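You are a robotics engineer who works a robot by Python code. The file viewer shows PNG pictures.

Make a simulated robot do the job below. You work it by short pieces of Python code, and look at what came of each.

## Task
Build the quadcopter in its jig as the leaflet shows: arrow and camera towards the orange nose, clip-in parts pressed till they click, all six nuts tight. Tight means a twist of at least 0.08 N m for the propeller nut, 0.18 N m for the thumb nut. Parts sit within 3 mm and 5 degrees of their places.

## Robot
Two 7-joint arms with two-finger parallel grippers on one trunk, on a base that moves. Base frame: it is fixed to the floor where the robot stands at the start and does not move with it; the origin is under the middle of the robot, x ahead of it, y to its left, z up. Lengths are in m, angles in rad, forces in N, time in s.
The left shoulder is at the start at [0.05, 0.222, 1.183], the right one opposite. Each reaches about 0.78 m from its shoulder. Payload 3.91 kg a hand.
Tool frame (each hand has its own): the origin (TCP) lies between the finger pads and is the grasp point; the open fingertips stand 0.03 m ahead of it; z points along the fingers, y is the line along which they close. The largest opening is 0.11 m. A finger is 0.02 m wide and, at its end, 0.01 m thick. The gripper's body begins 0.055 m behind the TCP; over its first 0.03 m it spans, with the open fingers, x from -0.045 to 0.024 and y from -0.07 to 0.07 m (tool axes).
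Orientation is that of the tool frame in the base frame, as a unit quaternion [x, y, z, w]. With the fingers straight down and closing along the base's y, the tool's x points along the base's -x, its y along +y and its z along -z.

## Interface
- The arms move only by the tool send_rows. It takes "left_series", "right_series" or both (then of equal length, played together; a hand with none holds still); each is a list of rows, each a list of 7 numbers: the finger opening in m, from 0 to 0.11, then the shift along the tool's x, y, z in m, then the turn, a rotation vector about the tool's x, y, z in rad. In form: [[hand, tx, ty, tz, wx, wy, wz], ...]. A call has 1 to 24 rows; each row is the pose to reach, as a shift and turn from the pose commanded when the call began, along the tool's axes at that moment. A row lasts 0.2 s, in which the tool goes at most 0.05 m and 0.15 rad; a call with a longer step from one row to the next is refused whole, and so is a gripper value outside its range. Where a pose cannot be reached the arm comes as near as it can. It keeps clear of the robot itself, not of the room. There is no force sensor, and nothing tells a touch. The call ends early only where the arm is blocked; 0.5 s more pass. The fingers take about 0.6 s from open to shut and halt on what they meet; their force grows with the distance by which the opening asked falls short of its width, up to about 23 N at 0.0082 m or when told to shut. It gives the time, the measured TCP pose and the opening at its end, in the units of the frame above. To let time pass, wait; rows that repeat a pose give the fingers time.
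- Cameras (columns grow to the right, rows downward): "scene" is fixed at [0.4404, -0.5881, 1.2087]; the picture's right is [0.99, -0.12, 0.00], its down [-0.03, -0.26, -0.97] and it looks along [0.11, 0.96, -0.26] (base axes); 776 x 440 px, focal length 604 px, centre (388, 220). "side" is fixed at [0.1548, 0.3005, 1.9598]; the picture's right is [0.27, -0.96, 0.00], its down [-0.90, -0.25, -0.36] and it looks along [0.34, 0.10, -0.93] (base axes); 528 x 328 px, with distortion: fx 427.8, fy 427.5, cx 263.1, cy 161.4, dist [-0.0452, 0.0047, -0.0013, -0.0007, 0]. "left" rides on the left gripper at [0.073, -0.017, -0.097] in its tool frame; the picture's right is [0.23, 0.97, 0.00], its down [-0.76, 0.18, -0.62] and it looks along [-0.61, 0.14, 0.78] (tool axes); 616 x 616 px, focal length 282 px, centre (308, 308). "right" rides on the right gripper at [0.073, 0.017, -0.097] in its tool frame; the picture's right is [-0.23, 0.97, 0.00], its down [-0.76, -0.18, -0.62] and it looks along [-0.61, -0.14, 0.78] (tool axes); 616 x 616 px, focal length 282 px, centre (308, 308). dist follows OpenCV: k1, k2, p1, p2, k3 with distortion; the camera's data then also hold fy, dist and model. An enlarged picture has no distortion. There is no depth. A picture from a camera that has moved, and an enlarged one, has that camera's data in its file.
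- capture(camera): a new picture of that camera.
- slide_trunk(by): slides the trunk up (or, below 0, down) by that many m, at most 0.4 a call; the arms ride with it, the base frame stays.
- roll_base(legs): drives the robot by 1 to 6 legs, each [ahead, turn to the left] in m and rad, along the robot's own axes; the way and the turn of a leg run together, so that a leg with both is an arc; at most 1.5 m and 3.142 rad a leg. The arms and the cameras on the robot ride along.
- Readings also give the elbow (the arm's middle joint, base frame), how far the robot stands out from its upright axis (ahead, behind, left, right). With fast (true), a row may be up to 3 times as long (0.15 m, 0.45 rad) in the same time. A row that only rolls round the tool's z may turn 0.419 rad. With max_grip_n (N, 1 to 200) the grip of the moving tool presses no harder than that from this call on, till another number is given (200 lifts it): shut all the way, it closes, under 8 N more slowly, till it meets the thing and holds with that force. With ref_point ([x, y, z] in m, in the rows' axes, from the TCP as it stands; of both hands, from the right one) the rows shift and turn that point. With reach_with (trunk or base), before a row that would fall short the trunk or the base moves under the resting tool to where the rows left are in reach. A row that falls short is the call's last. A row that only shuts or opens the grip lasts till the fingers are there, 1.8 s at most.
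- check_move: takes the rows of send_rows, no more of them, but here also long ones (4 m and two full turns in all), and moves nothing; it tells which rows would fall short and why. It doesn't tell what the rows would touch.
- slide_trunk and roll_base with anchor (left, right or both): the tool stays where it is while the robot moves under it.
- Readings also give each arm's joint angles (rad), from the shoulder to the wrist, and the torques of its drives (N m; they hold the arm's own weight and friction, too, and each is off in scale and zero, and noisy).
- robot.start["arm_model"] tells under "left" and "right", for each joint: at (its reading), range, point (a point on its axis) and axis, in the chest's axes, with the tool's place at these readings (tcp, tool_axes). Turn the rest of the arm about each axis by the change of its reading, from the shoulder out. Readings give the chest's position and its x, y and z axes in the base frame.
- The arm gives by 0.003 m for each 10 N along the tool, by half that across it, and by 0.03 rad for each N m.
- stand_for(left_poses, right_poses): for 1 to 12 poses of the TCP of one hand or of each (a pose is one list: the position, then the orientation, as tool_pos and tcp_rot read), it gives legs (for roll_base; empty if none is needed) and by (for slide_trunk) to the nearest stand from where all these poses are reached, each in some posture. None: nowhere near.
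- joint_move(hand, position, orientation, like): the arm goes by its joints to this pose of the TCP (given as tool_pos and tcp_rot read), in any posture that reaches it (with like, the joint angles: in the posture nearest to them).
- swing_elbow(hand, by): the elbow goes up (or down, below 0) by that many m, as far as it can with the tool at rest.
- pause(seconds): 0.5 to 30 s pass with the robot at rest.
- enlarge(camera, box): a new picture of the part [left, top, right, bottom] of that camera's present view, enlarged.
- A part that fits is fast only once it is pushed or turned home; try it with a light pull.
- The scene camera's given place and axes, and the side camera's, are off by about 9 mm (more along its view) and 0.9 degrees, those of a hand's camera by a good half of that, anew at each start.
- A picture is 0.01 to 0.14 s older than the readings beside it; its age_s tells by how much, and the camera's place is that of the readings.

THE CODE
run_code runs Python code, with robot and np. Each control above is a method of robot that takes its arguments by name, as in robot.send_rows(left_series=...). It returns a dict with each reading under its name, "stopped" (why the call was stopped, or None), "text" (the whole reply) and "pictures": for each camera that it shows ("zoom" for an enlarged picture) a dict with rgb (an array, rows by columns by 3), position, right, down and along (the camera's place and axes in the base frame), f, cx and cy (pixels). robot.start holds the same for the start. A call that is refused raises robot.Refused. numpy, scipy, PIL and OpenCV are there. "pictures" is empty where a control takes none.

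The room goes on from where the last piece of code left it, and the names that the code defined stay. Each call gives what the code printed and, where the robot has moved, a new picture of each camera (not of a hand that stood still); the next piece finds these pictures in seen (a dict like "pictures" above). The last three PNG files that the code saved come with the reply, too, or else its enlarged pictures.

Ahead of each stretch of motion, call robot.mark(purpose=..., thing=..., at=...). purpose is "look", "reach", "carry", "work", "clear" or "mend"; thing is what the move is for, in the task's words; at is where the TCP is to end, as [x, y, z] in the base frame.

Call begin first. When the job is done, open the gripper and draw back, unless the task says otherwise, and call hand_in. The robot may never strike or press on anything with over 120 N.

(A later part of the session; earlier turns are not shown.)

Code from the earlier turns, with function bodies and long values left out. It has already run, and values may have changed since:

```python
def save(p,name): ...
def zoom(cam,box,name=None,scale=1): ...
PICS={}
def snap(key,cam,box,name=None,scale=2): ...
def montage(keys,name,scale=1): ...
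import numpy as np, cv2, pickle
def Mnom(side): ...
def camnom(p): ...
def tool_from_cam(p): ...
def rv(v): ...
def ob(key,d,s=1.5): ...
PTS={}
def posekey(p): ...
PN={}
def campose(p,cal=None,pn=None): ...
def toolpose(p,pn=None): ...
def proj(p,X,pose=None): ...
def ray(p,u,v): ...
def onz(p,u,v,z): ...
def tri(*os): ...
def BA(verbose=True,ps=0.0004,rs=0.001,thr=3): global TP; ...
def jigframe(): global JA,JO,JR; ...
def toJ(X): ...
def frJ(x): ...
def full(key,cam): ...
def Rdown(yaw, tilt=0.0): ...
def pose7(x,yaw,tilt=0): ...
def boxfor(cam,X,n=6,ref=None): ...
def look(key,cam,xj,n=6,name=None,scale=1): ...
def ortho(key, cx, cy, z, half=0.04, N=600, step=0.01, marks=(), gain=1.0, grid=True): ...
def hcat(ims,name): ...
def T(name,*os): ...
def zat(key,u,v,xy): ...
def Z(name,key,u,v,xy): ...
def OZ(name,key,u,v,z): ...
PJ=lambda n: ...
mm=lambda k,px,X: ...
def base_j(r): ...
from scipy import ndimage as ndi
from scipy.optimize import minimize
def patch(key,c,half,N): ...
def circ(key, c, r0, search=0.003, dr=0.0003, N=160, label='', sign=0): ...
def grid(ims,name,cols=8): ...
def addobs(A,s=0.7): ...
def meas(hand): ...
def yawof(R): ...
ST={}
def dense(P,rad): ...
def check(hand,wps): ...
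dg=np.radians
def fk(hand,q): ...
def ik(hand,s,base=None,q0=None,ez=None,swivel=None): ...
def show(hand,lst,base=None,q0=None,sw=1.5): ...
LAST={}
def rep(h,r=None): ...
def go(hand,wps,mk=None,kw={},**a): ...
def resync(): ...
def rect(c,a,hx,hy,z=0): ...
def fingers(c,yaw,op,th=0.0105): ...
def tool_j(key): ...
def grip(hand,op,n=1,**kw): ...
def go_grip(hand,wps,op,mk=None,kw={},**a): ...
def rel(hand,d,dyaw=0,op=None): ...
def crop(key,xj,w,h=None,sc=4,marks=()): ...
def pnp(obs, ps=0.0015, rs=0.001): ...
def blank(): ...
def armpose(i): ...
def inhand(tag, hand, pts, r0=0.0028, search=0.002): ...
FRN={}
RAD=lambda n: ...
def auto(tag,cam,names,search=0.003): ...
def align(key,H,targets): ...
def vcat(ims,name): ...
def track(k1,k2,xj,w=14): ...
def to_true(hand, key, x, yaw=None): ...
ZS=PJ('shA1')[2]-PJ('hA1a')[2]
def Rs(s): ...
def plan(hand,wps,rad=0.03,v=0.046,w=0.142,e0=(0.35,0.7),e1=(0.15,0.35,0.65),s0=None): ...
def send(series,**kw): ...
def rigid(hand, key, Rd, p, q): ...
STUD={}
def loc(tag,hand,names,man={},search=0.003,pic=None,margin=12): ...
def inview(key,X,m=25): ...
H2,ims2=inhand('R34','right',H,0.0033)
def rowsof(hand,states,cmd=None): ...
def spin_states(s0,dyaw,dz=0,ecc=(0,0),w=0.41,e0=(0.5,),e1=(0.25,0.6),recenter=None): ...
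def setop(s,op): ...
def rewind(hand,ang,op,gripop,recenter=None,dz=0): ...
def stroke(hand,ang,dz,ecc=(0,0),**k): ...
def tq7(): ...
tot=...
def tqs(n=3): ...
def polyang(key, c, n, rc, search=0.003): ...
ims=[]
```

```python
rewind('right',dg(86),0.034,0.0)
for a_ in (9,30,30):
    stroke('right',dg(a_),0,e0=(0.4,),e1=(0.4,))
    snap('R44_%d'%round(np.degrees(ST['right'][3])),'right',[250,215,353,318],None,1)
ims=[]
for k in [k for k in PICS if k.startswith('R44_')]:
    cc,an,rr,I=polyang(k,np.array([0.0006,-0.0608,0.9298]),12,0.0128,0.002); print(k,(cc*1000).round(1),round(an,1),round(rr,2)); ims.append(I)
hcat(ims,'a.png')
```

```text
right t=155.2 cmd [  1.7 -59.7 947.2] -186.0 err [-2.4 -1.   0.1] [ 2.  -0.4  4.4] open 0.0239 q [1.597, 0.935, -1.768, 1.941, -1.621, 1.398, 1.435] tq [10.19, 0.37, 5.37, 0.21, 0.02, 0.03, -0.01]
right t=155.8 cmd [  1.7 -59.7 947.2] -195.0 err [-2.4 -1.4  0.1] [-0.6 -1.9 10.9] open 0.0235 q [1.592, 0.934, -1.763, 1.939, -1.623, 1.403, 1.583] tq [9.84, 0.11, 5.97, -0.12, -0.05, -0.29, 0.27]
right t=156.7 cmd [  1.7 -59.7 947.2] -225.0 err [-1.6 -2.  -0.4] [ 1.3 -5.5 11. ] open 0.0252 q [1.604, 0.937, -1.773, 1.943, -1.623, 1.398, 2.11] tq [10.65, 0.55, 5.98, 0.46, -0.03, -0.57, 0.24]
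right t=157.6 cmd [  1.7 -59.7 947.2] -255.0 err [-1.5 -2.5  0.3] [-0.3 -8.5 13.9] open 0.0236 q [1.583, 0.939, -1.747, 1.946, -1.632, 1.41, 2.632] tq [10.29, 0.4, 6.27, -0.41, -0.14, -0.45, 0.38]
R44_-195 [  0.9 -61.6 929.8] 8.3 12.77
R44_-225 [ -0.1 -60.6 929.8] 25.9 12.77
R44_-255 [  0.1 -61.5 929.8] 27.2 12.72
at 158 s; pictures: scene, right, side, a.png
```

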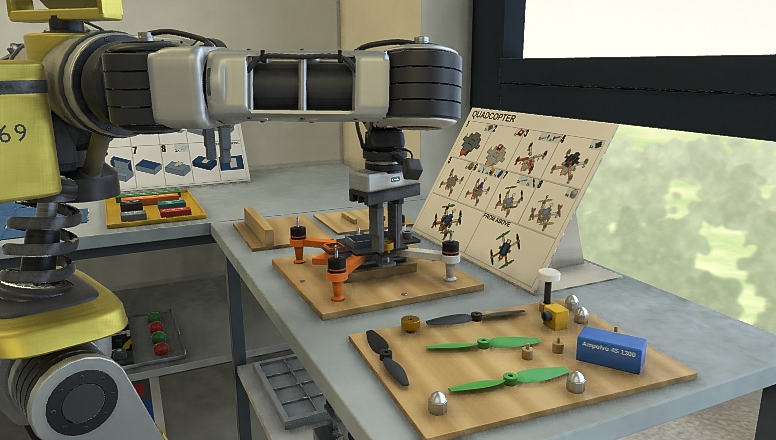

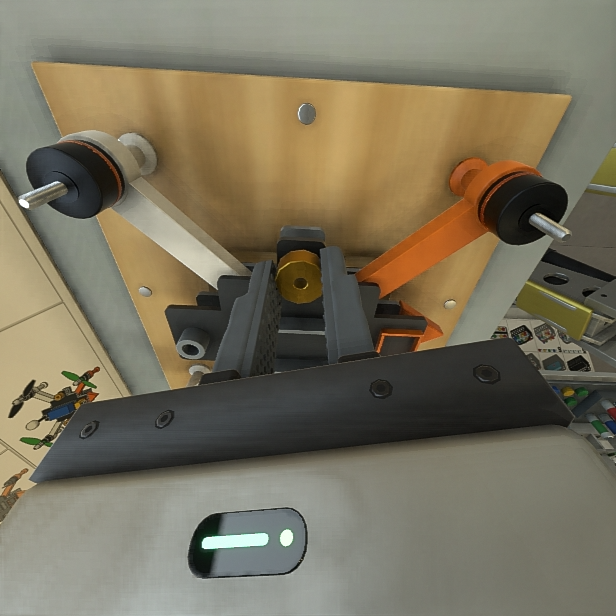

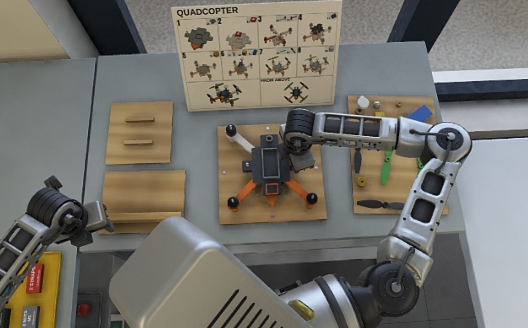

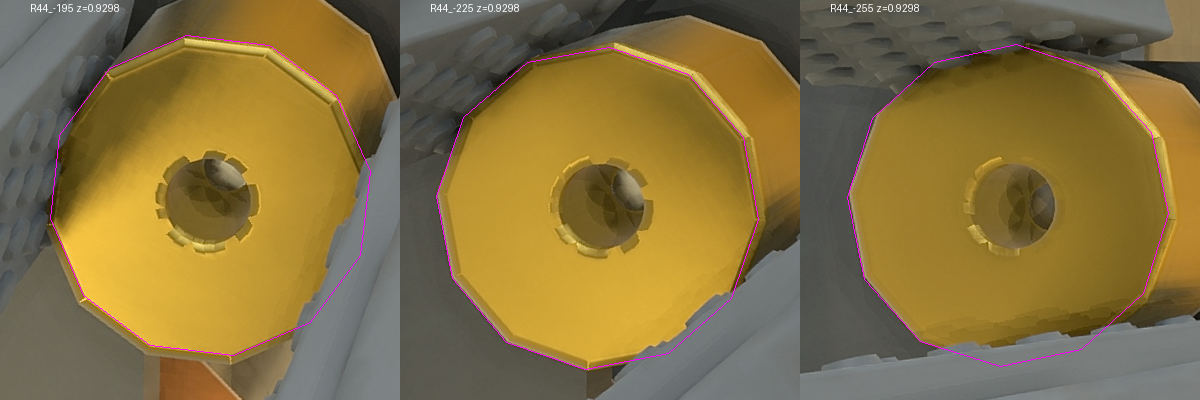

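```python
for sh in ([0,0,-0.005],[0,0,-0.01],[0,0,-0.02],[0,0,-0.045],[0.0006,0,0],[0.001,0,0],[0.0015,0,0]):
    try: robot.send_rows(right_series=[[0.0]+sh+[0,0,-0.4],[0.0,0,0,-0.3,0,0,0.4]])
    except robot.Refused as e: print(sh,e)
q0=LAST['r']['right_joint angles']
show('right',[('here',ST['right']),('T1',[-0.048,-0.24,0.896,dg(-108)]),('T1',[-0.048,-0.24,0.896,dg(-48)]),('studL',[0,0.06,0.95,dg(60)])],q0=q0,sw=1.6)
blank()
```

```text
[0, 0, -0.005] row 1 steps farther than a row can; nothing moved
[0, 0, -0.01] row 1 steps farther than a row can; nothing moved
[0, 0, -0.02] row 1 steps farther than a row can; nothing moved
[0, 0, -0.045] row 1 steps farther than a row can; nothing moved
[0.0006, 0, 0] row 2 steps farther than a row can; nothing moved
[0.001, 0, 0] row 2 steps farther than a row can; nothing moved
[0.0015, 0, 0] row 2 steps farther than a row can; nothing moved
here [ 1.49  0.94 -1.62  1.93 -1.66  1.48  2.63] 0.0
T1 [-0.16  1.44 -0.13  2.14 -1.84  1.41 -0.34] 0.0
T1 [-0.16  1.44 -0.13  2.14 -1.84  1.41 -1.39] 0.0
studL [ 1.51  0.54 -1.64  1.69 -1.63  1.48 -2.71] 0.0
at 158 s; pictures: scene, side, a.png
```

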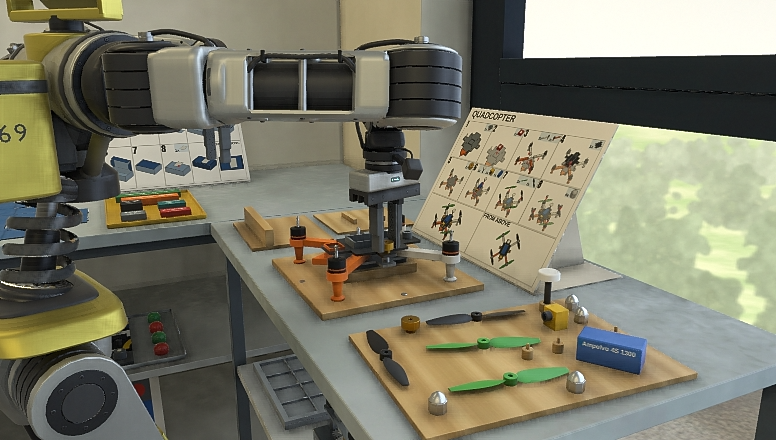

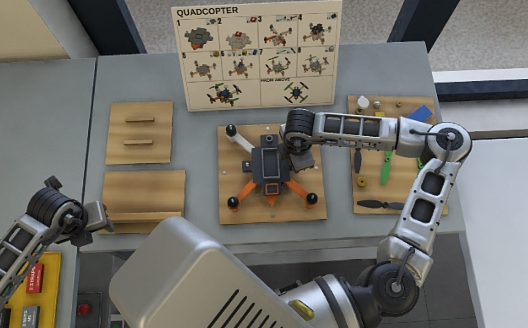

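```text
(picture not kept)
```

```python
def travel(hand,wps,mk,w=0.27,chk=True,**a):
    if chk:
        c=check(hand,wps); assert 'every row' in c[1],c
    return go(hand,wps,mk,kw=dict(fast=True),w=w,**a)
robot.mark(purpose='clear',thing='the first thumb nut',at=[round(float(v),4) for v in frJ(ST['right'][:3])])
grip('right',0.035)
p=PJ('T1')
travel('right',[[None,None,1.0,dg(-235)],[p[0]+0.0005,p[1]+0.0005,1.0,dg(-75)],[None,None,0.94,dg(-48.2)],[None,None,0.912]],('reach','the second thumb nut'),rad=[0.025,0.04,0.01,0])
A=loc('R45','right',['T1','hubK2','hubG1','scR'],pic='a.png')
```

```text
right t=158.1 cmd [  1.7 -59.7 947.2] -255.0 err [-1.1 -1.1  1.1] [-0.3 -8.5  4.1] open 0.0354 q [1.583, 0.937, -1.747, 1.943, -1.632, 1.412, 2.641] tq [9.77, 0.8, 5.63, 0.71, 0.0, 0.01, 0.05]
right t=162.0 cmd [ -47.8 -240.   912. ] -48.2 err [-2.6 -1.5  0.2] [ 4.4 -0.6 -3.3] open 0.0354 q [1.433, 1.576, -1.749, 2.164, -1.751, 1.306, -1.358] tq [4.54, 0.91, 4.94, 1.11, -0.01, -0.1, 0.04]
['T1', 'hubK2', 'hubG1', 'scR'] pnp [ 1.57  0.36 -0.08 -1.47 -1.1   2.03] res [ 1.4  1.9 12.8  1.4]
tool [ -48.95 -241.28  911.41] minus cmd [-1.15 -1.3  -0.59] dyaw -0.19 tilt [ 1.2 -2.9]
at 162 s; pictures: scene, right, side, a.png
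```

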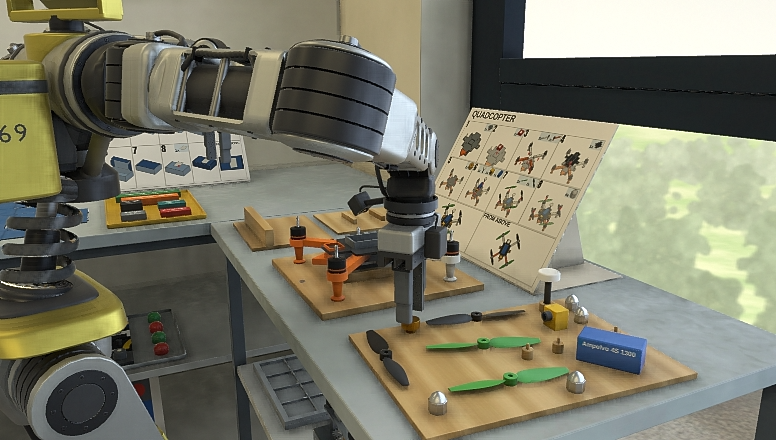

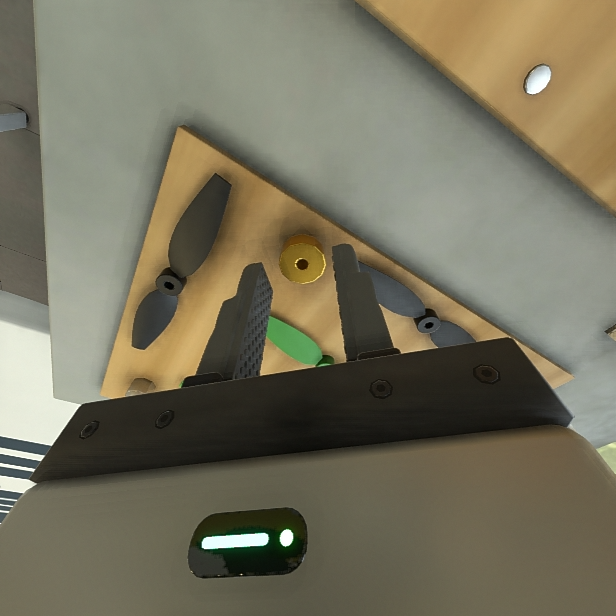

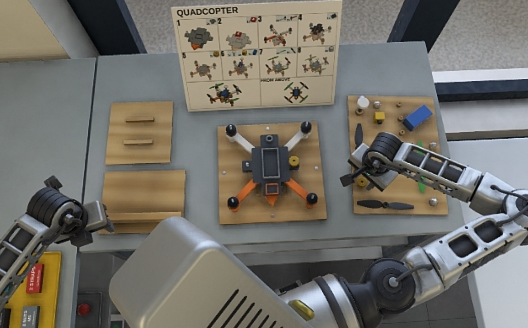

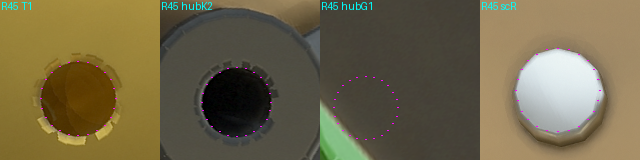

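```python
def hidden(hand,X,key='tmp'):
    # does the gripper hide X from its own camera?
    R,t=toolpose(PICS[key]); c=R.T@(campose(PICS[key])[1]-t); x=R.T@(np.asarray(X)-t); op=max(LAST['r'][hand+'_opening'],0)/2
    P=c+np.linspace(0.05,0.97,300)[:,None]*(x-c); m=0.0025
    body=(P[:,2]<-0.052+m)&(P[:,0]<0.024+m)&(np.abs(P[:,1])<0.072)
    th=np.where(P[:,2]>0.005,0.011,0.017)
    fin=(np.abs(P[:,0])<0.0105+m)&(P[:,2]<0.03+m)&(np.abs(P[:,1])>op-0.001)&(np.abs(P[:,1])<op+th+m)
    return bool(body.any() or fin.any())
def loc(tag,hand,names,man={},search=0.003,pic=None,margin=12):
    full('tmp',hand); PN.pop(posekey(PICS['tmp']),None); names=[n for n in names if inview('tmp',PTS[n],margin) and not hidden(hand,PTS[n])]
    A=auto(tag,hand,names,search) if names else []
    obs=[(a[0],PTS[a[1]],a[2][0],a[2][1],1.0) for a in A]+[(k,PTS[n],u,v,2.0) for k,d in man.items() for n,(u,v) in d.items()]
    print(names,end=' '); pnp(obs)
    if pic and A: grid([a[4] for a in A],pic)
    t,y,w=tool_j(obs[0][0]); dy=(y-ST[hand][3]+np.pi)%(2*np.pi)-np.pi
    print('tool',(t*1000).round(2),'minus cmd',((t-ST[hand][:3])*1000).round(2),'dyaw',round(np.degrees(dy),2),'tilt',(w[:2]*1000).round(1))
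    return A
A=loc('R45','right',['T1','hubK2','hubG1','hubK1','scR'])
def to_true(hand,key,x,yaw=None,k=0.75):
    t,y,w=tool_j(key); s=ST[hand].copy(); s[:3]=np.asarray(x)-k*(t-ST[hand][:3])
    if yaw is not None: s[3]+=(yaw-y+np.pi)%(2*np.pi)-np.pi
    return s
s=to_true('right','R45_0',p+[0,0,0.020])
go('right',[[s[0],s[1],0.907,s[3]],list(s)],('reach','the second thumb nut'),rad=0.003,v=0.010,e0=(0.6,))
A=loc('R46','right',['T1','hubK2','hubK1','scR'])
R,t=toolpose(PICS['R46_0']); H=[R.T@(PTS['T1']-t)]; print(np.array(H)*1000)
grip('right',0.0)
H,ims=inhand('R47','right',[H[0]*[1,0,1]],0.0033,0.003)
look('S12','side',[0,0,0.915],6)
c,rr,I=circ('S12',FRN['fsL'],0.00185,0.0015); ims.append(I); STUD['fsL']=S=c; print('left stud',(c*1000).round(2))
travel('right',[[None,None,1.005,dg(-40)],[S[0],S[1],1.005,dg(62)],[None,None,0.967,dg(70)]],('carry','the second thumb nut'),w=0.2,rad=0.03)
A=loc('R48','right',['scR','scN','scL'],search=0.004)
H2,ims2=inhand('R48','right',H,0.0033); grid([a[4] for a in A]+ims+ims2,'a.png')
look('C48','scene',[0,0.06,0.93],6); crop('C48',[0,0.06,0.93],300,220,4).save('b.png')
```

```text
['T1', 'hubK2', 'scR'] pnp [ 1.69  0.35 -0.25 -0.65  0.17  2.76] res [0.7 0.3 0.7]
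tool [ -48.83 -241.33  911.24] minus cmd [-1.03 -1.35 -0.76] dyaw -0.15 tilt [ 2.4 -2. ]
right t=163.0 cmd [ -47.5 -239.5  896.4] -48.2 err [-1.2 -0.6 -1.5] [ 4.4 -0.6 -5.2] open 0.0354 q [1.4, 1.552, -1.772, 2.143, -1.782, 1.258, -1.346] tq [4.5, 2.42, 4.84, 1.65, 0.01, -0.08, 0.05]
['T1', 'hubK2', 'scR'] pnp [ 0.26  1.14  0.28 -0.36  0.11  0.4 ] res [0.6 0.2 0.3]
tool [ -47.22 -239.77  896.14] minus cmd [ 0.3  -0.3  -0.28] dyaw -0.24 tilt [ 3.3 -2.4]
[[ 0.1630855  -1.36109607 20.28517174]]
right t=163.6 cmd [ -47.5 -239.5  896.4] -48.2 err [-1.3 -0.6 -1.5] [ 5.  -3.3  5.4] open 0.0252 q [1.398, 1.552, -1.772, 2.143, -1.782, 1.258, -1.354] tq [4.71, 1.57, 5.2, 0.83, 0.07, 0.0, 0.02]
in hand [-0.77 -0.11 20.28] jig [ -47.96 -240.7   875.15] r 3.38
left stud [  0.94  59.85 924.74]
right t=167.1 cmd [  0.9  59.9 967. ] 70.0 err [-0.4 -3.1 -0.3] [-0.1 -4.5 -3.5] open 0.0252 q [1.524, 0.56, -1.607, 1.702, -1.62, 1.513, -2.889] tq [12.27, 0.49, 5.95, 0.06, 0.02, -0.05, -0.12]
[] Traceback (most recent call last):
  File "code84", line 32, in <module>
    A=loc('R48','right',['scR','scN','scL'],search=0.004)
  File "code84", line 13, in loc
    print(names,end=' '); pnp(obs)
                          ~~~^^^^^
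  File "code30", line 3, in pnp
    pk=posekey(PICS[obs[0][0]])
                    ~~~^^^
IndexError: list index out of range
at 167 s; pictures: scene, right, side, 548_zoom.png, 551_zoom.png, 553_zoom.png
```

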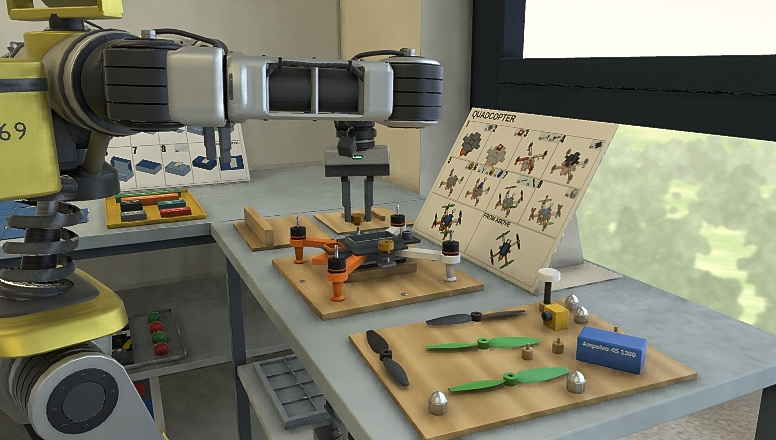

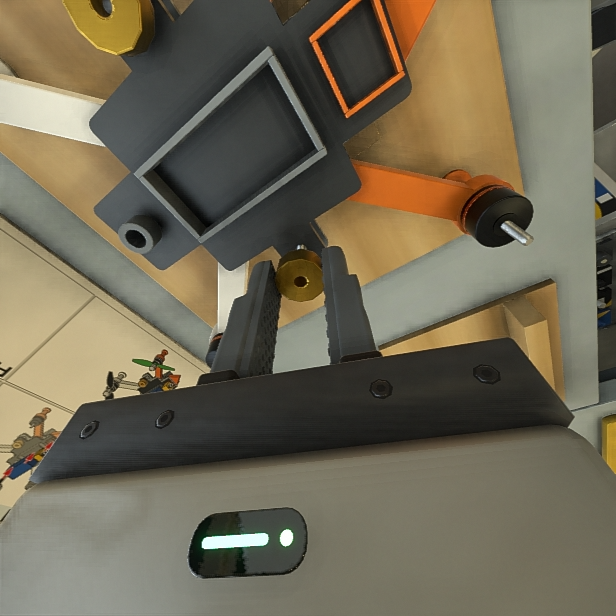

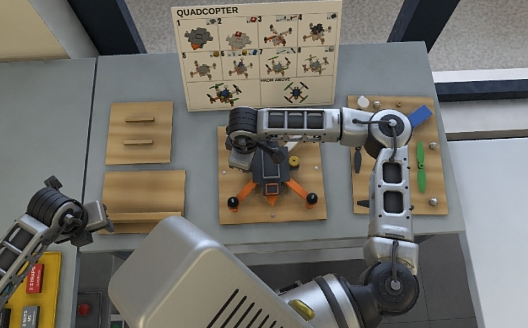

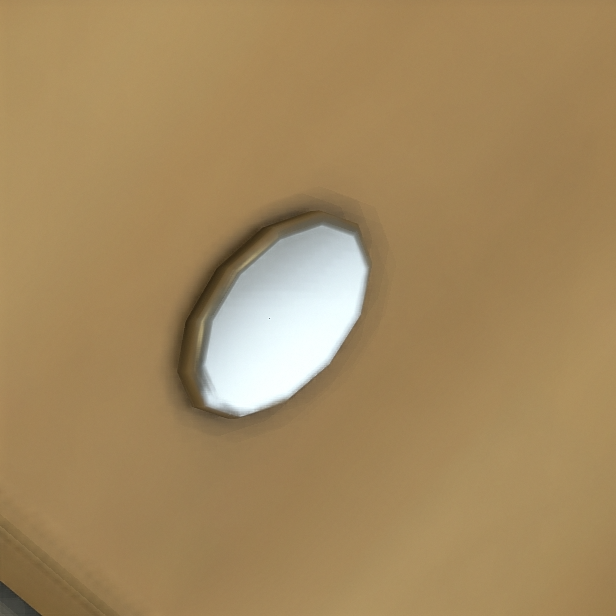

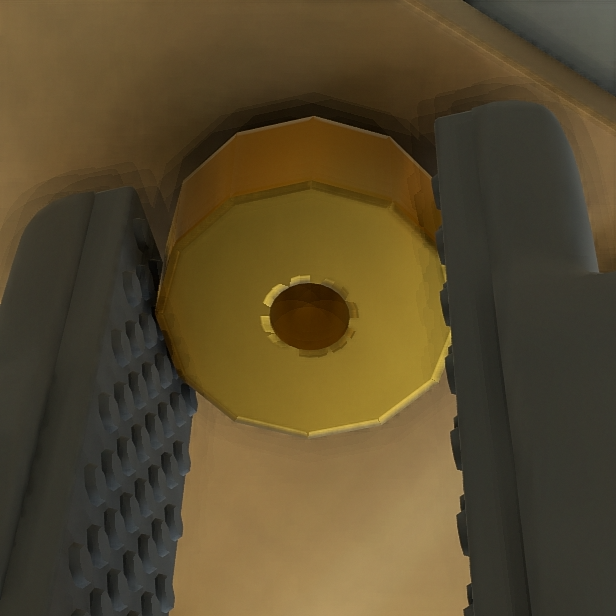

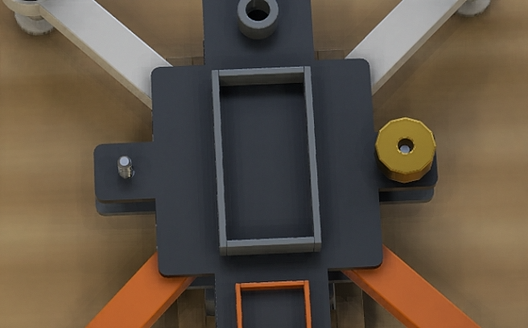

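```python
ZP=0.9117; ZSH=0.9075+ZS
RAD0=RAD; RAD=lambda n:0.0052 if n=='asock' else 0.0015 if n[:2]=='mS' else RAD0(n)
MOT=dict(FL=135,FR=225,RL=45,RR=-45)
for k,a in MOT.items(): PTS['mS'+k]=frJ([0.14*np.cos(dg(a)),0.14*np.sin(dg(a)),ZSH])
PTS['asock']=frJ([0.068,0,ZP+0.012])
def survey(tag,names,search=0.002):
    A=auto(tag,'side',names,search)
    for a in A: PTS[a[1]]=frJ(PJ(a[1])+a[5]); print(a[1],(PJ(a[1])*1000).round(2),'r',round(a[3]*1000,2))
    return [a[4] for a in A]
c,rr,I=circ('S12',PJ('asock'),0.0052,0.002); PTS['asock']=frJ(c); print(c*1000,rr); ims=[I]+survey('S13',['mSFL'])
A=loc('R48','right',['asock','mSFL'],search=0.004)
H2,ims2=inhand('R48','right',H,0.0033); grid([a[4] for a in A]+ims+ims2,'a.png')
look('C48','scene',[0,0.06,0.93],6); crop('C48',[0,0.06,0.93],300,220,4).save('b.png')
snap('R48s','right',[250,215,353,318],'c.png',1)
```

```text
[ 68.68322661  -1.29904865 923.7       ] 0.005144765778219612
mSFL [-98.61  97.45 947.17] r 1.37
['asock', 'mSFL'] pnp [-0.8   1.59 -1.24  0.07 -0.96  4.06] res [1.  0.8]
tool [  0.47  57.94 966.57] minus cmd [-0.48 -1.91 -0.43] dyaw -0.07 tilt [ 2.8 -3.8]
in hand [-0.75 -0.13 20.28] jig [  0.92  58.65 946.29] r 3.37
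at 167 s; pictures: a.png, b.png, c.png
```

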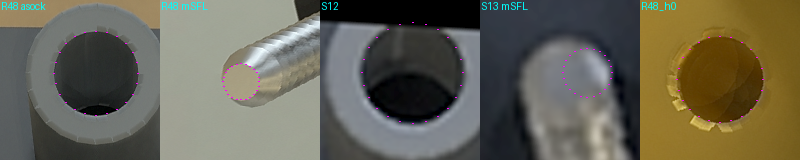

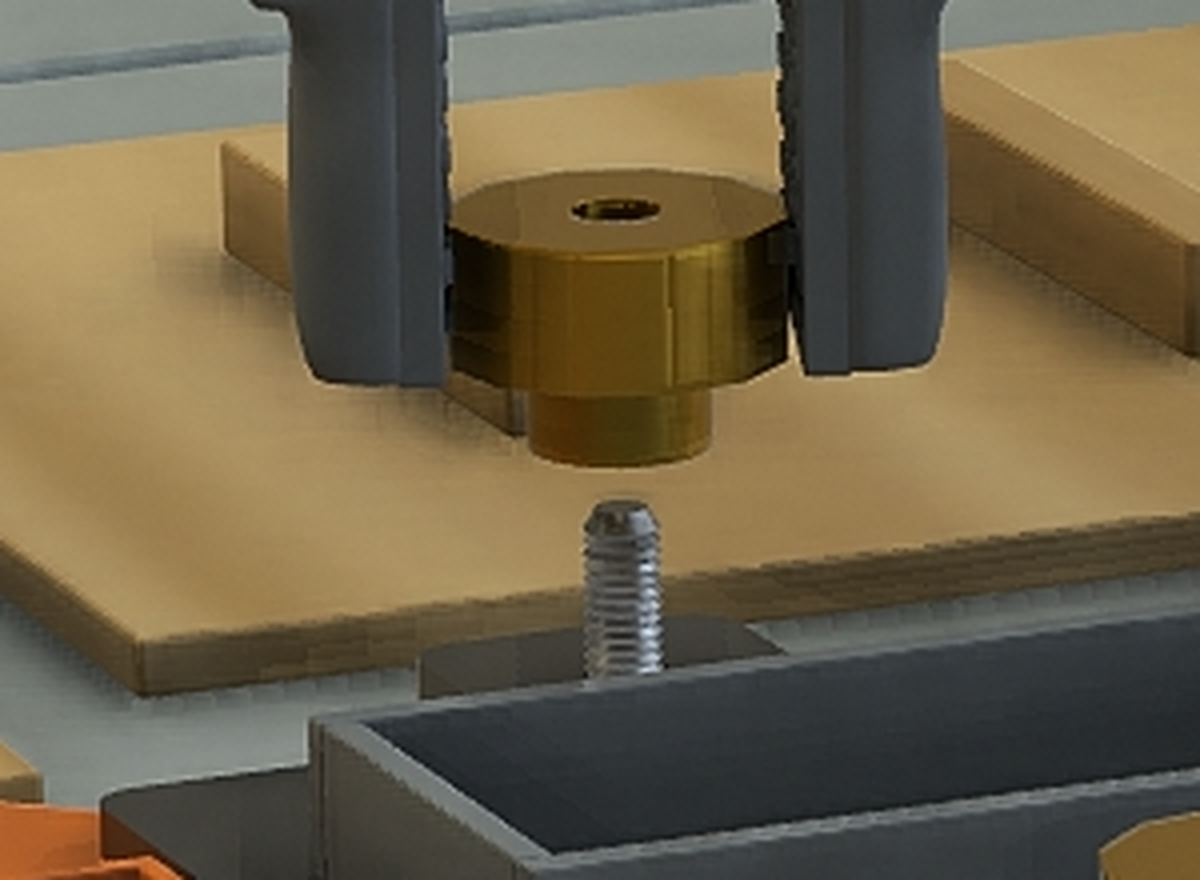

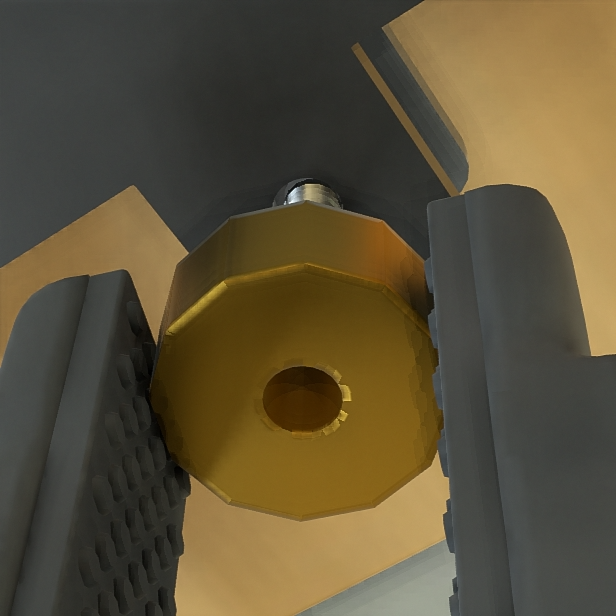

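```python
R,t=toolpose(PICS['R48_h0'])
n=T('nut',('R48_h0',*proj('R48_h0',t+R@H2[0])),('C48c',615,209)); print('in tool',(R.T@(frJ(n)-t)*1000).round(2))
e=toJ(onz('R48s',313,184,ZP)); v=(e-toJ(campose(PICS['R48s'])[1]))[:2]; sc_=e[:2]+0.0028*v/np.linalg.norm(v); print('stud by hand cam',sc_*1000)
print('scene: stud predicted',proj('C48c',frJ(S)),'seen (620,507)')
ortho('R48s',S[0],S[1],ZP,0.01,500,0.002,[np.r_[S[:2],0.0028]],gain=1.6).save('a.png')
```

```text
nut [  0.2  57.5 948.3] [0.07, 0.07]
in tool [ 0.56  0.18 18.23]
stud by hand cam [ 0.80672022 58.88956845]
scene: stud predicted [616.98879721 507.31722864] seen (620,507)
at 167 s; pictures: a.png
```

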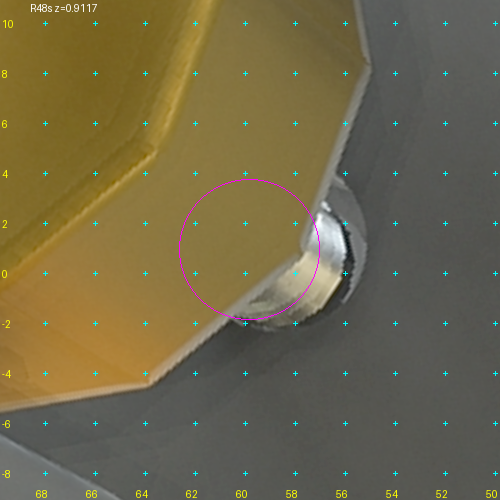

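```python
go('right',[rel('right',[0.5,1.2,-3]),rel('right',[0.5,1.2,-15.2])],('work','the second thumb nut'),rad=0.001,v=0.004,e0=(0.6,),e1=(0.5,))
look('C49','scene',[0,0.06,0.93],6); crop('C49',[0,0.06,0.93],300,220,4).save('b.png')
```

```text
right t=168.2 cmd [  1.4  61.1 951.8] 70.0 err [-0.4 -1.9  2. ] [ 0.   0.  -4.9] open 0.0252 q [1.499, 0.546, -1.621, 1.688, -1.644, 1.492, -2.885] tq [11.39, -1.51, 5.75, 1.07, 0.1, -0.67, 0.1]
at 168 s; pictures: scene, right, side, b.png
```

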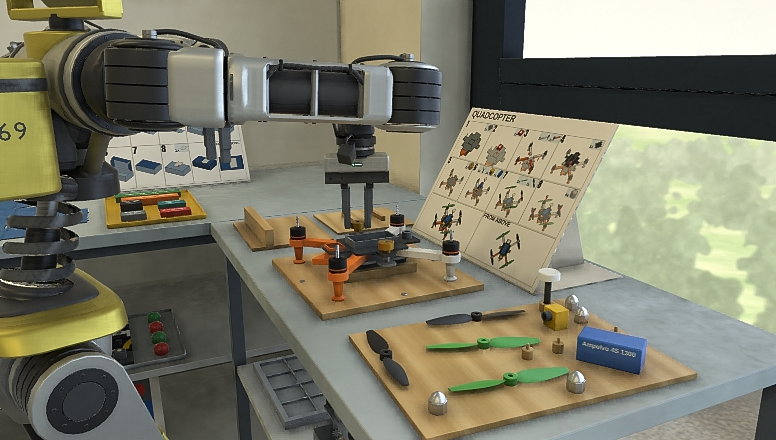

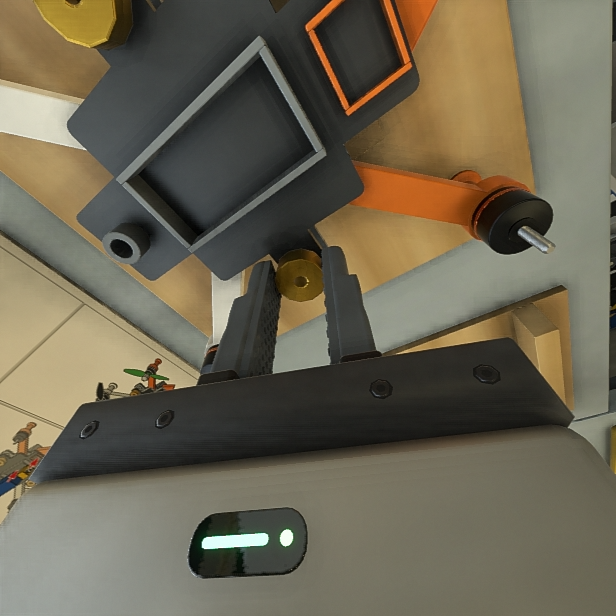

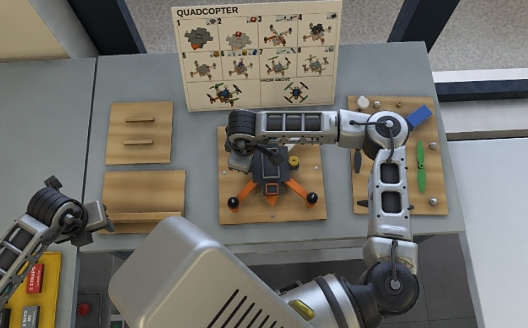

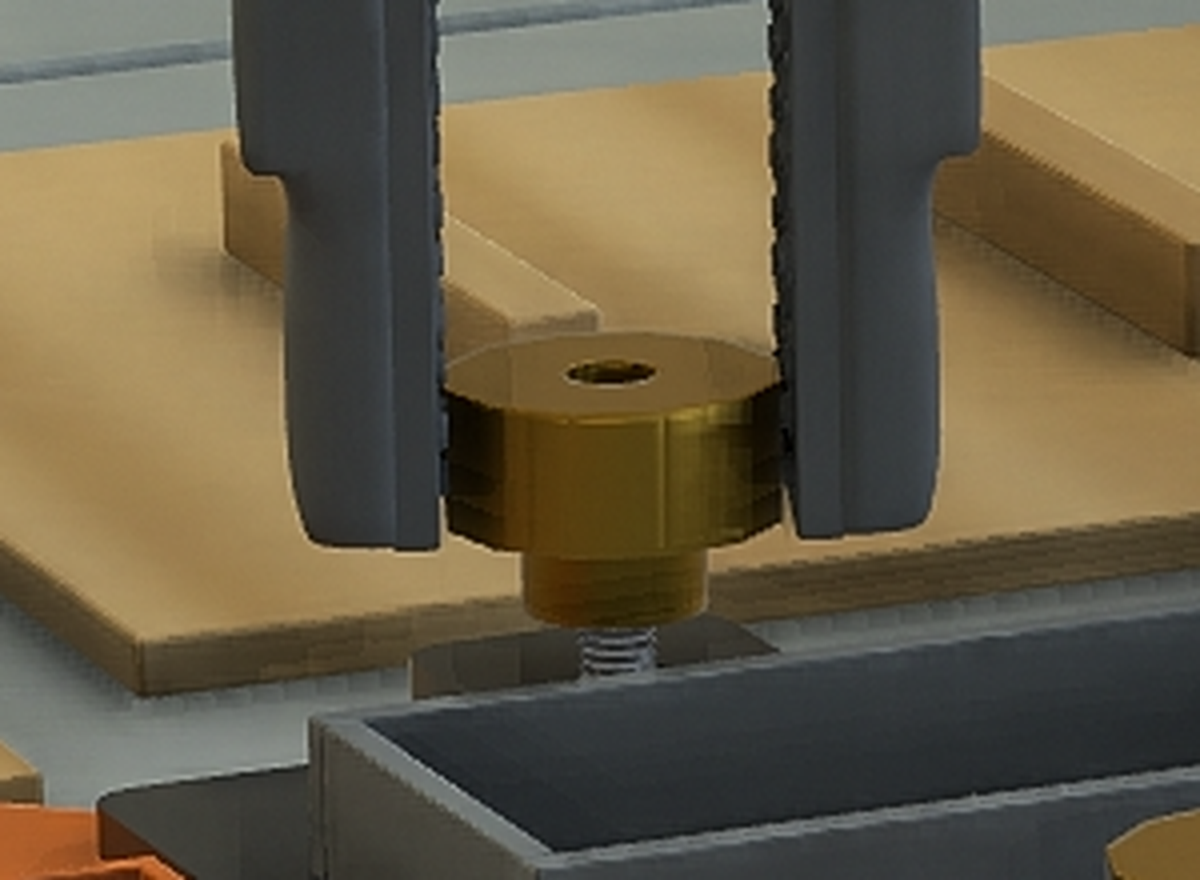

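```python
ECC=(-0.00075,-0.00013)
r=send({'right':spin_states(ST['right'],-dg(330),-0.0008,ECC,recenter=[-0.0002,-0.0006,0])})
look('C50','scene',[0,0.06,0.93],6)
def nutz(key,xy,z0,r0=0.0033,zr=0.004):
    # height of a level circle at known xy, seen from the scene camera
    p=PICS[key]; f=np.log(np.asarray(p['rgb']).astype(float)+25); gx=ndi.gaussian_filter(f,(0.8,0.8,0),order=(0,1,0)); gy=ndi.gaussian_filter(f,(0.8,0.8,0),order=(1,0,0))
    th=np.linspace(0,2*np.pi,48,endpoint=False); best=None; rt=np.array([0.92,-0.4])
    for z in np.arange(z0-zr,z0+zr,0.00008):
        for l in np.arange(-0.002,0.0021,0.0002):
            c=np.r_[np.array(xy[:2])+l*rt,z]; uv=proj(p,frJ(c+r0*np.c_[np.cos(th),np.sin(th),0*th]))/p['scale']-.5
            tg=np.roll(uv,-1,0)-np.roll(uv,1,0); nr=np.c_[tg[:,1],-tg[:,0]]; nr/=np.linalg.norm(nr,axis=1)[:,None]; nr*=np.sign(((uv-uv.mean(0))*nr).sum(1))[:,None]
            g=sum(ndi.map_coordinates(gx[...,i],uv.T[::-1],order=1)*nr[:,0]+ndi.map_coordinates(gy[...,i],uv.T[::-1],order=1)*nr[:,1] for i in range(3)).mean()
            if best is None or g>best[0]: best=(g,z,l)
    return round(best[1]*1000,2),round(best[2]*1000,2),round(best[0],2)
print('right nut',[nutz(k,STUD['fsR'],0.932) for k in('C36','C37','C39','C41','C42')])
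print('left nut',[nutz(k,S,0.934) for k in('C49','C50')])
hcat([crop(k,[0,0.06,0.925],160,140,4) for k in('C49','C50')],'b.png')
```

```text
right t=171.8 cmd [  1.6  60.3 951. ] -260.0 err [-1.5 -1.2  2.1] [ 2.4 -5.9 -1.6] open 0.0252 q [1.335, 0.545, -1.408, 1.698, -1.773, 1.63, 2.854] tq [10.79, 0.74, 5.89, 2.22, 0.23, 0.22, 0.02]
right nut [(np.float64(933.76), np.float64(-0.6), np.float64(1.17)), (np.float64(932.8), np.float64(0.6), np.float64(1.06)), (np.float64(932.16), np.float64(0.0), np.float64(0.99)), (np.float64(930.24), np.float64(0.4), np.float64(0.97)), (np.float64(929.84), np.float64(0.2), np.float64(0.9))]
left nut [(np.float64(935.2), np.float64(-0.2), np.float64(1.03)), (np.float64(932.88), np.float64(-0.4), np.float64(0.77))]
at 172 s; pictures: scene, right, side, b.png
```

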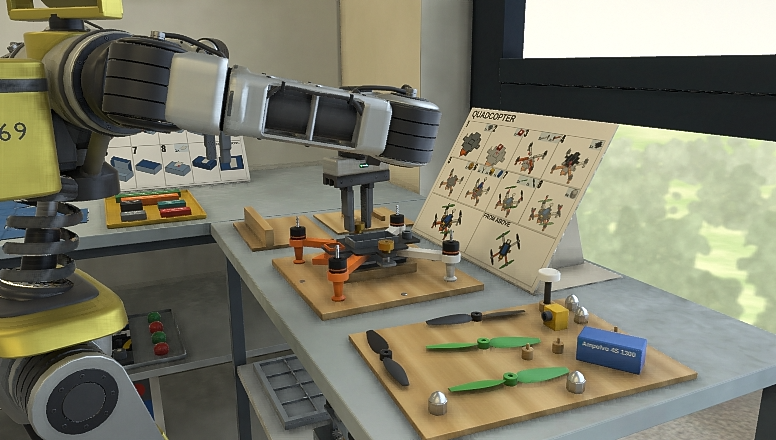

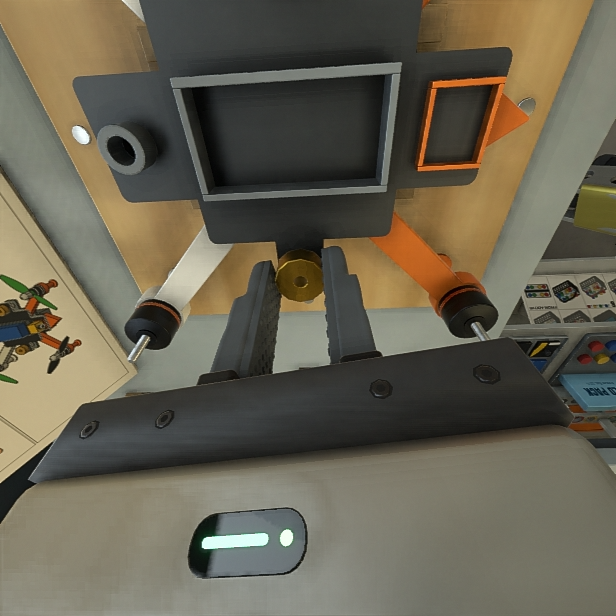

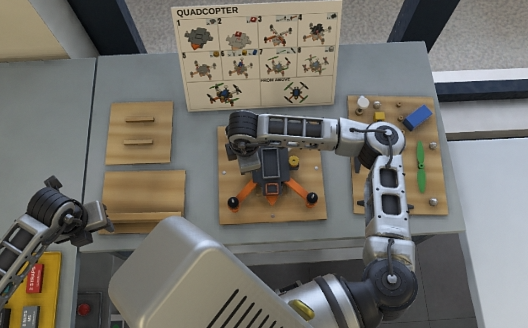

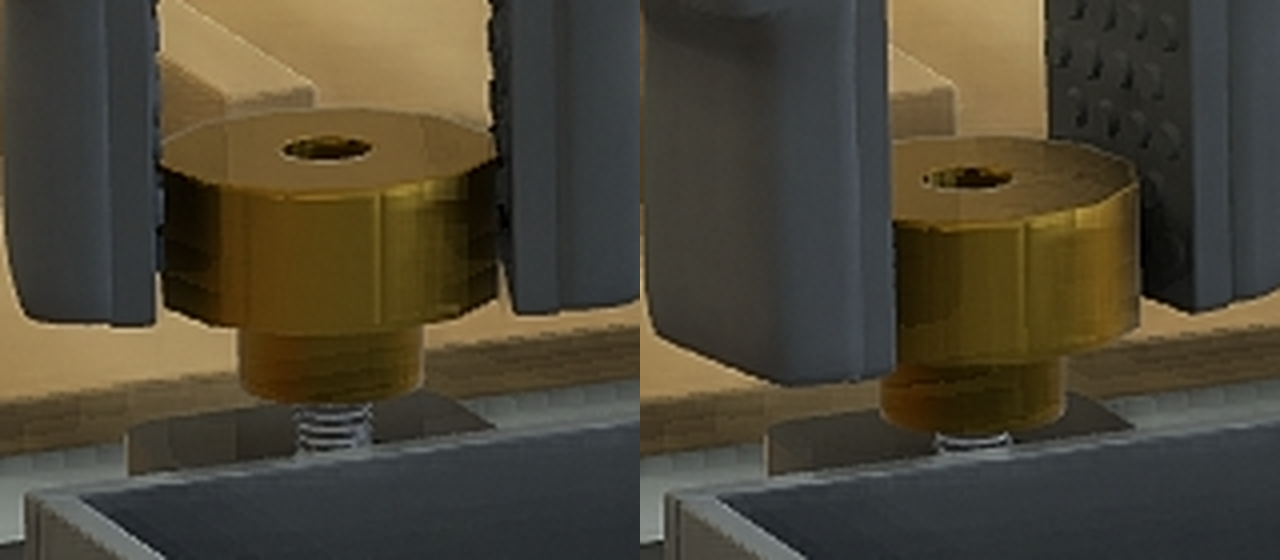

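```python
rc=JR.T@Rs(ST['right'])@np.r_[ECC,0]
for i in (51,52,53):
    rewind('right',dg(330),0.034,0.0,rc if i==51 else None)
    stroke('right',dg(330),-0.00092)
    look('C%d'%i,'scene',[0,0.06,0.93],6); zz=nutz('C%d'%i,S,0.932); print(zz)
    if tq7()>0.25: break
crop('C%d'%i,[0,0.06,0.925],160,140,4).save('b.png')
```

```text
right t=176.3 cmd [  1.6  61.1 951. ] 70.0 err [-1.6 -1.6  2.2] [ 3.4 -7.2  2.2] open 0.0242 q [1.485, 0.55, -1.607, 1.696, -1.662, 1.496, -2.889] tq [12.08, 0.2, 5.49, 0.96, 0.06, -0.06, 0.12]
right t=179.9 cmd [  1.6  61.1 950.1] -260.0 err [-1.1 -1.9  1.3] [ 1.3 -1.5  0.2] open 0.0235 q [1.344, 0.543, -1.422, 1.693, -1.765, 1.62, 2.854] tq [11.79, 0.56, 6.34, 1.38, -0.1, -0.13, 0.07]
(np.float64(931.92), np.float64(-0.4), np.float64(0.96))
right t=184.4 cmd [  1.6  61.1 950.1] 70.0 err [-1.7 -1.9  1.2] [ 2.6 -5.4  2.2] open 0.0246 q [1.496, 0.548, -1.623, 1.693, -1.648, 1.485, -2.889] tq [11.86, -0.04, 5.93, 0.91, 0.27, -0.14, 0.04]
right t=188.0 cmd [  1.6  61.1 949.2] -260.0 err [-0.9 -2.3  1.4] [-4.6 -3.9 -2.6] open 0.0234 q [1.346, 0.539, -1.429, 1.688, -1.761, 1.621, 2.857] tq [12.57, -0.19, 6.78, 1.17, -0.4, -0.56, 0.04]
(np.float64(931.04), np.float64(-0.8), np.float64(0.93))
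right t=192.5 cmd [  1.6  61.1 949.2] 70.0 err [-0.9 -1.9  1.4] [ 7.1 -5.5  5. ] open 0.025 q [1.485, 0.553, -1.611, 1.695, -1.656, 1.487, -2.894] tq [11.67, 0.16, 5.35, 0.01, -0.05, 0.13, -0.01]
right t=196.1 cmd [  1.6  61.1 948.2] -260.0 err [-0.7 -0.7  1. ] [-0.2 -2.8  0.2] open 0.0236 q [1.346, 0.539, -1.426, 1.689, -1.761, 1.62, 2.852] tq [12.28, 0.7, 6.15, 1.26, -0.02, 0.11, 0.08]
(np.float64(930.16), np.float64(-0.8), np.float64(0.76))
at 196 s; pictures: scene, right, side, b.png
```

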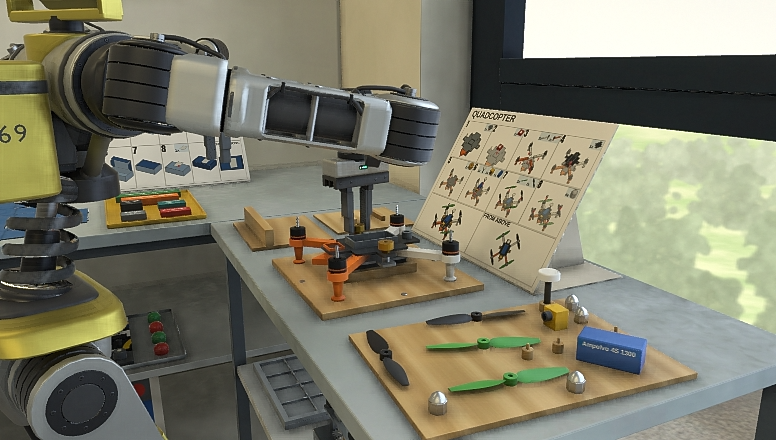

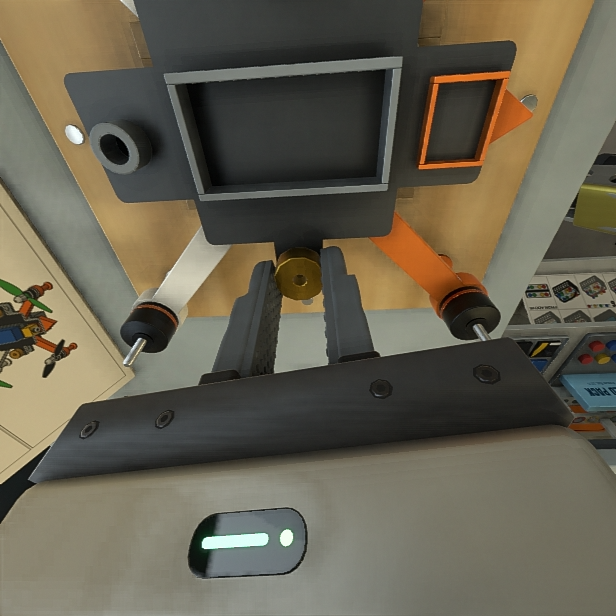

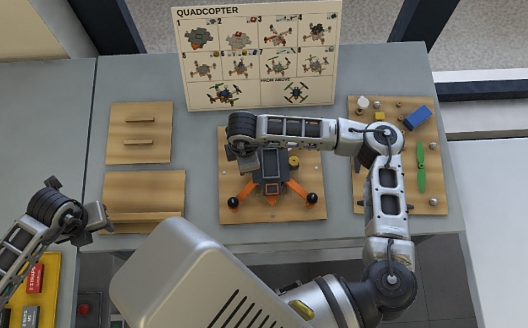

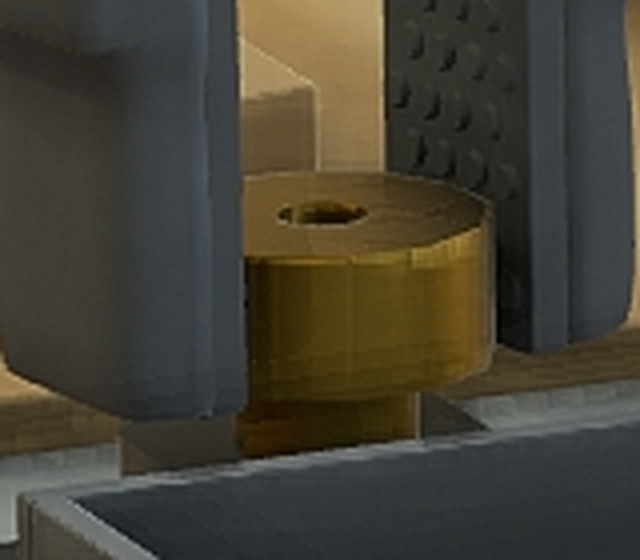

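```python
rewind('right',dg(300),0.034,0.0)
def tighten(tag,first,step,thr,maxang,zc,n,rc,cen):
    tot=0; ims=[]; prev=None; hits=0
    while tot+(step if tot else first)<=maxang:
        a_=step if tot else first; stroke('right',dg(a_),-a_/360*0.001*(1 if not tot else 0),e0=(0.6,),e1=(0.4,)); tot+=a_
        k='%s_%d'%(tag,tot); snap(k,'right',[250,215,353,318],None,1)
        cc,an,rr,I=polyang(k,np.r_[cen[:2],zc],n,rc,0.002); ims.append(I); print(tot,'nut angle',round(an,1),'tq',tq7())
        per=360/n; still=prev is not None and abs((an-prev+per/2)%per-per/2)<3; prev=an; hits+=tq7()>=thr
        if still and hits>=1: break
    hcat(ims[-3:],'a.png')
tighten('R54',185,37,0.24,298,0.9298,12,0.0128,S)
look('C54','scene',[0,0.06,0.93],6); print(nutz('C54',S,0.932))
```

```text
right t=200.2 cmd [  1.6  61.1 948.2] 40.0 err [-0.5 -1.3  0.5] [2.  0.4 4.7] open 0.0248 q [1.501, 0.546, -1.627, 1.689, -1.642, 1.485, -2.368] tq [12.51, -0.2, 6.45, 0.25, -0.03, -0.4, -0.06]
right t=202.4 cmd [  1.6  61.1 947.7] -145.0 err [-0.6 -1.1  1.1] [ -0.6 -10.2   0.7] open 0.0242 q [1.408, 0.548, -1.518, 1.695, -1.723, 1.555, 0.86] tq [11.94, 0.68, 5.68, 1.6, 0.22, -0.21, 0.01]
185 nut angle 6.4 tq 0.01
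right t=203.3 cmd [  1.6  61.1 947.7] -182.0 err [-0.7 -1.1 -0.3] [-4.7 -3.2  9.4] open 0.0246 q [1.384, 0.541, -1.484, 1.689, -1.737, 1.583, 1.492] tq [12.3, -1.2, 6.35, 1.08, 0.22, -0.57, 0.18]
222 nut angle 20.0 tq 0.18
right t=204.3 cmd [  1.6  61.1 947.7] -219.0 err [-0.3 -1.6 -0.4] [ 2.5 -3.7  8.4] open 0.024 q [1.381, 0.548, -1.475, 1.693, -1.735, 1.585, 2.136] tq [12.14, -0.59, 6.3, 0.95, -0.15, -0.41, 0.41]
259 nut angle 19.9 tq 0.41
(np.float64(933.6), np.float64(-1.0), np.float64(0.03))
at 204 s; pictures: scene, right, side, a.png
```

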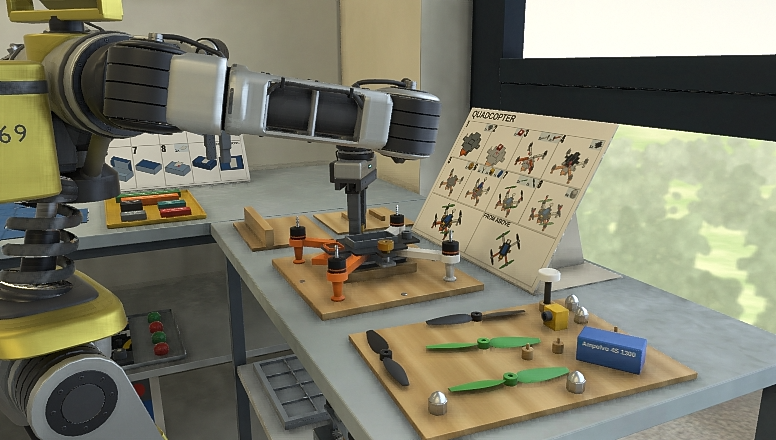

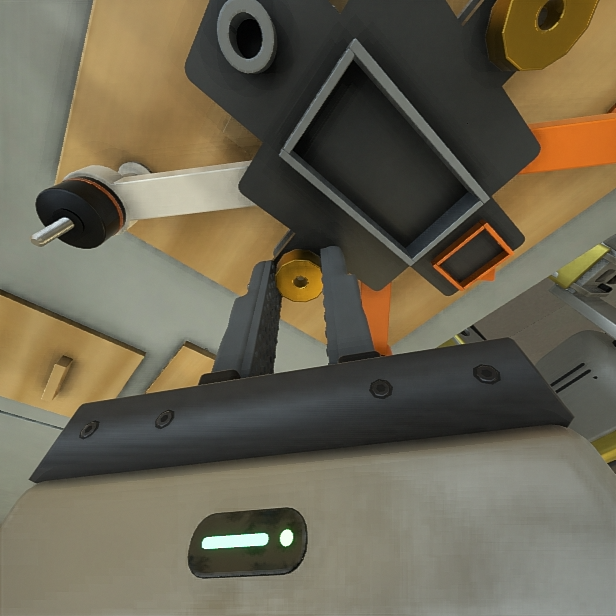

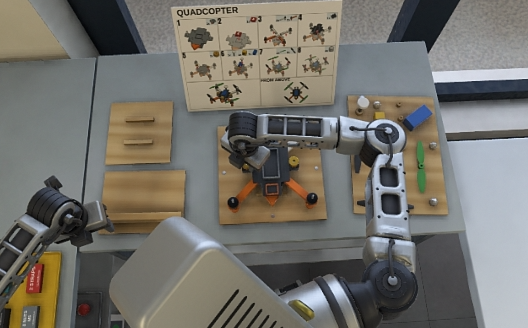

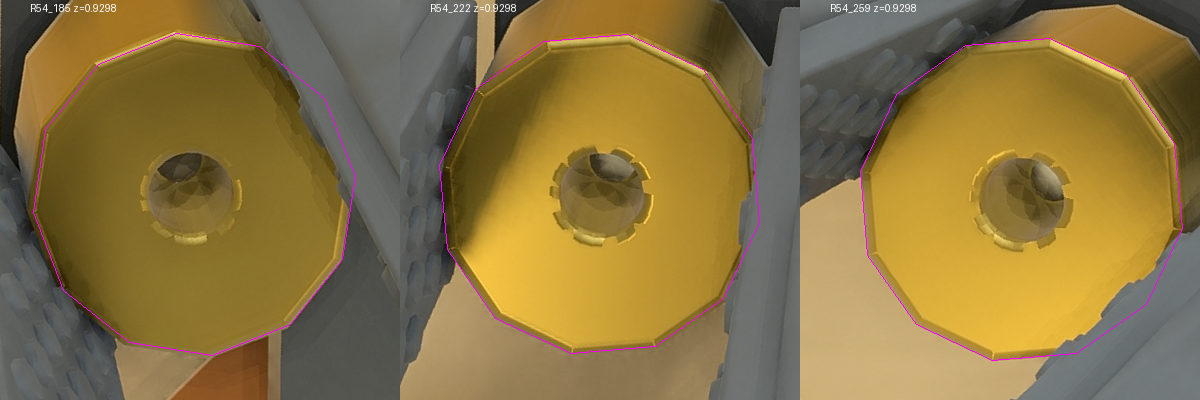

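```python
look('C55','scene',[0.162,-0.264,0.89],6); look('S14','side',[0.162,-0.264,0.9],6)
a=crop('C55',[0.162,-0.264,0.892],200,320,3)
hcat([a,ortho('S14',0.162,-0.264,0.9175,0.022,440,0.005),ortho('R31ant',0.162,-0.264,0.9175,0.022,440,0.005)],'a.png')
```

```text
at 204 s; pictures: a.png
```

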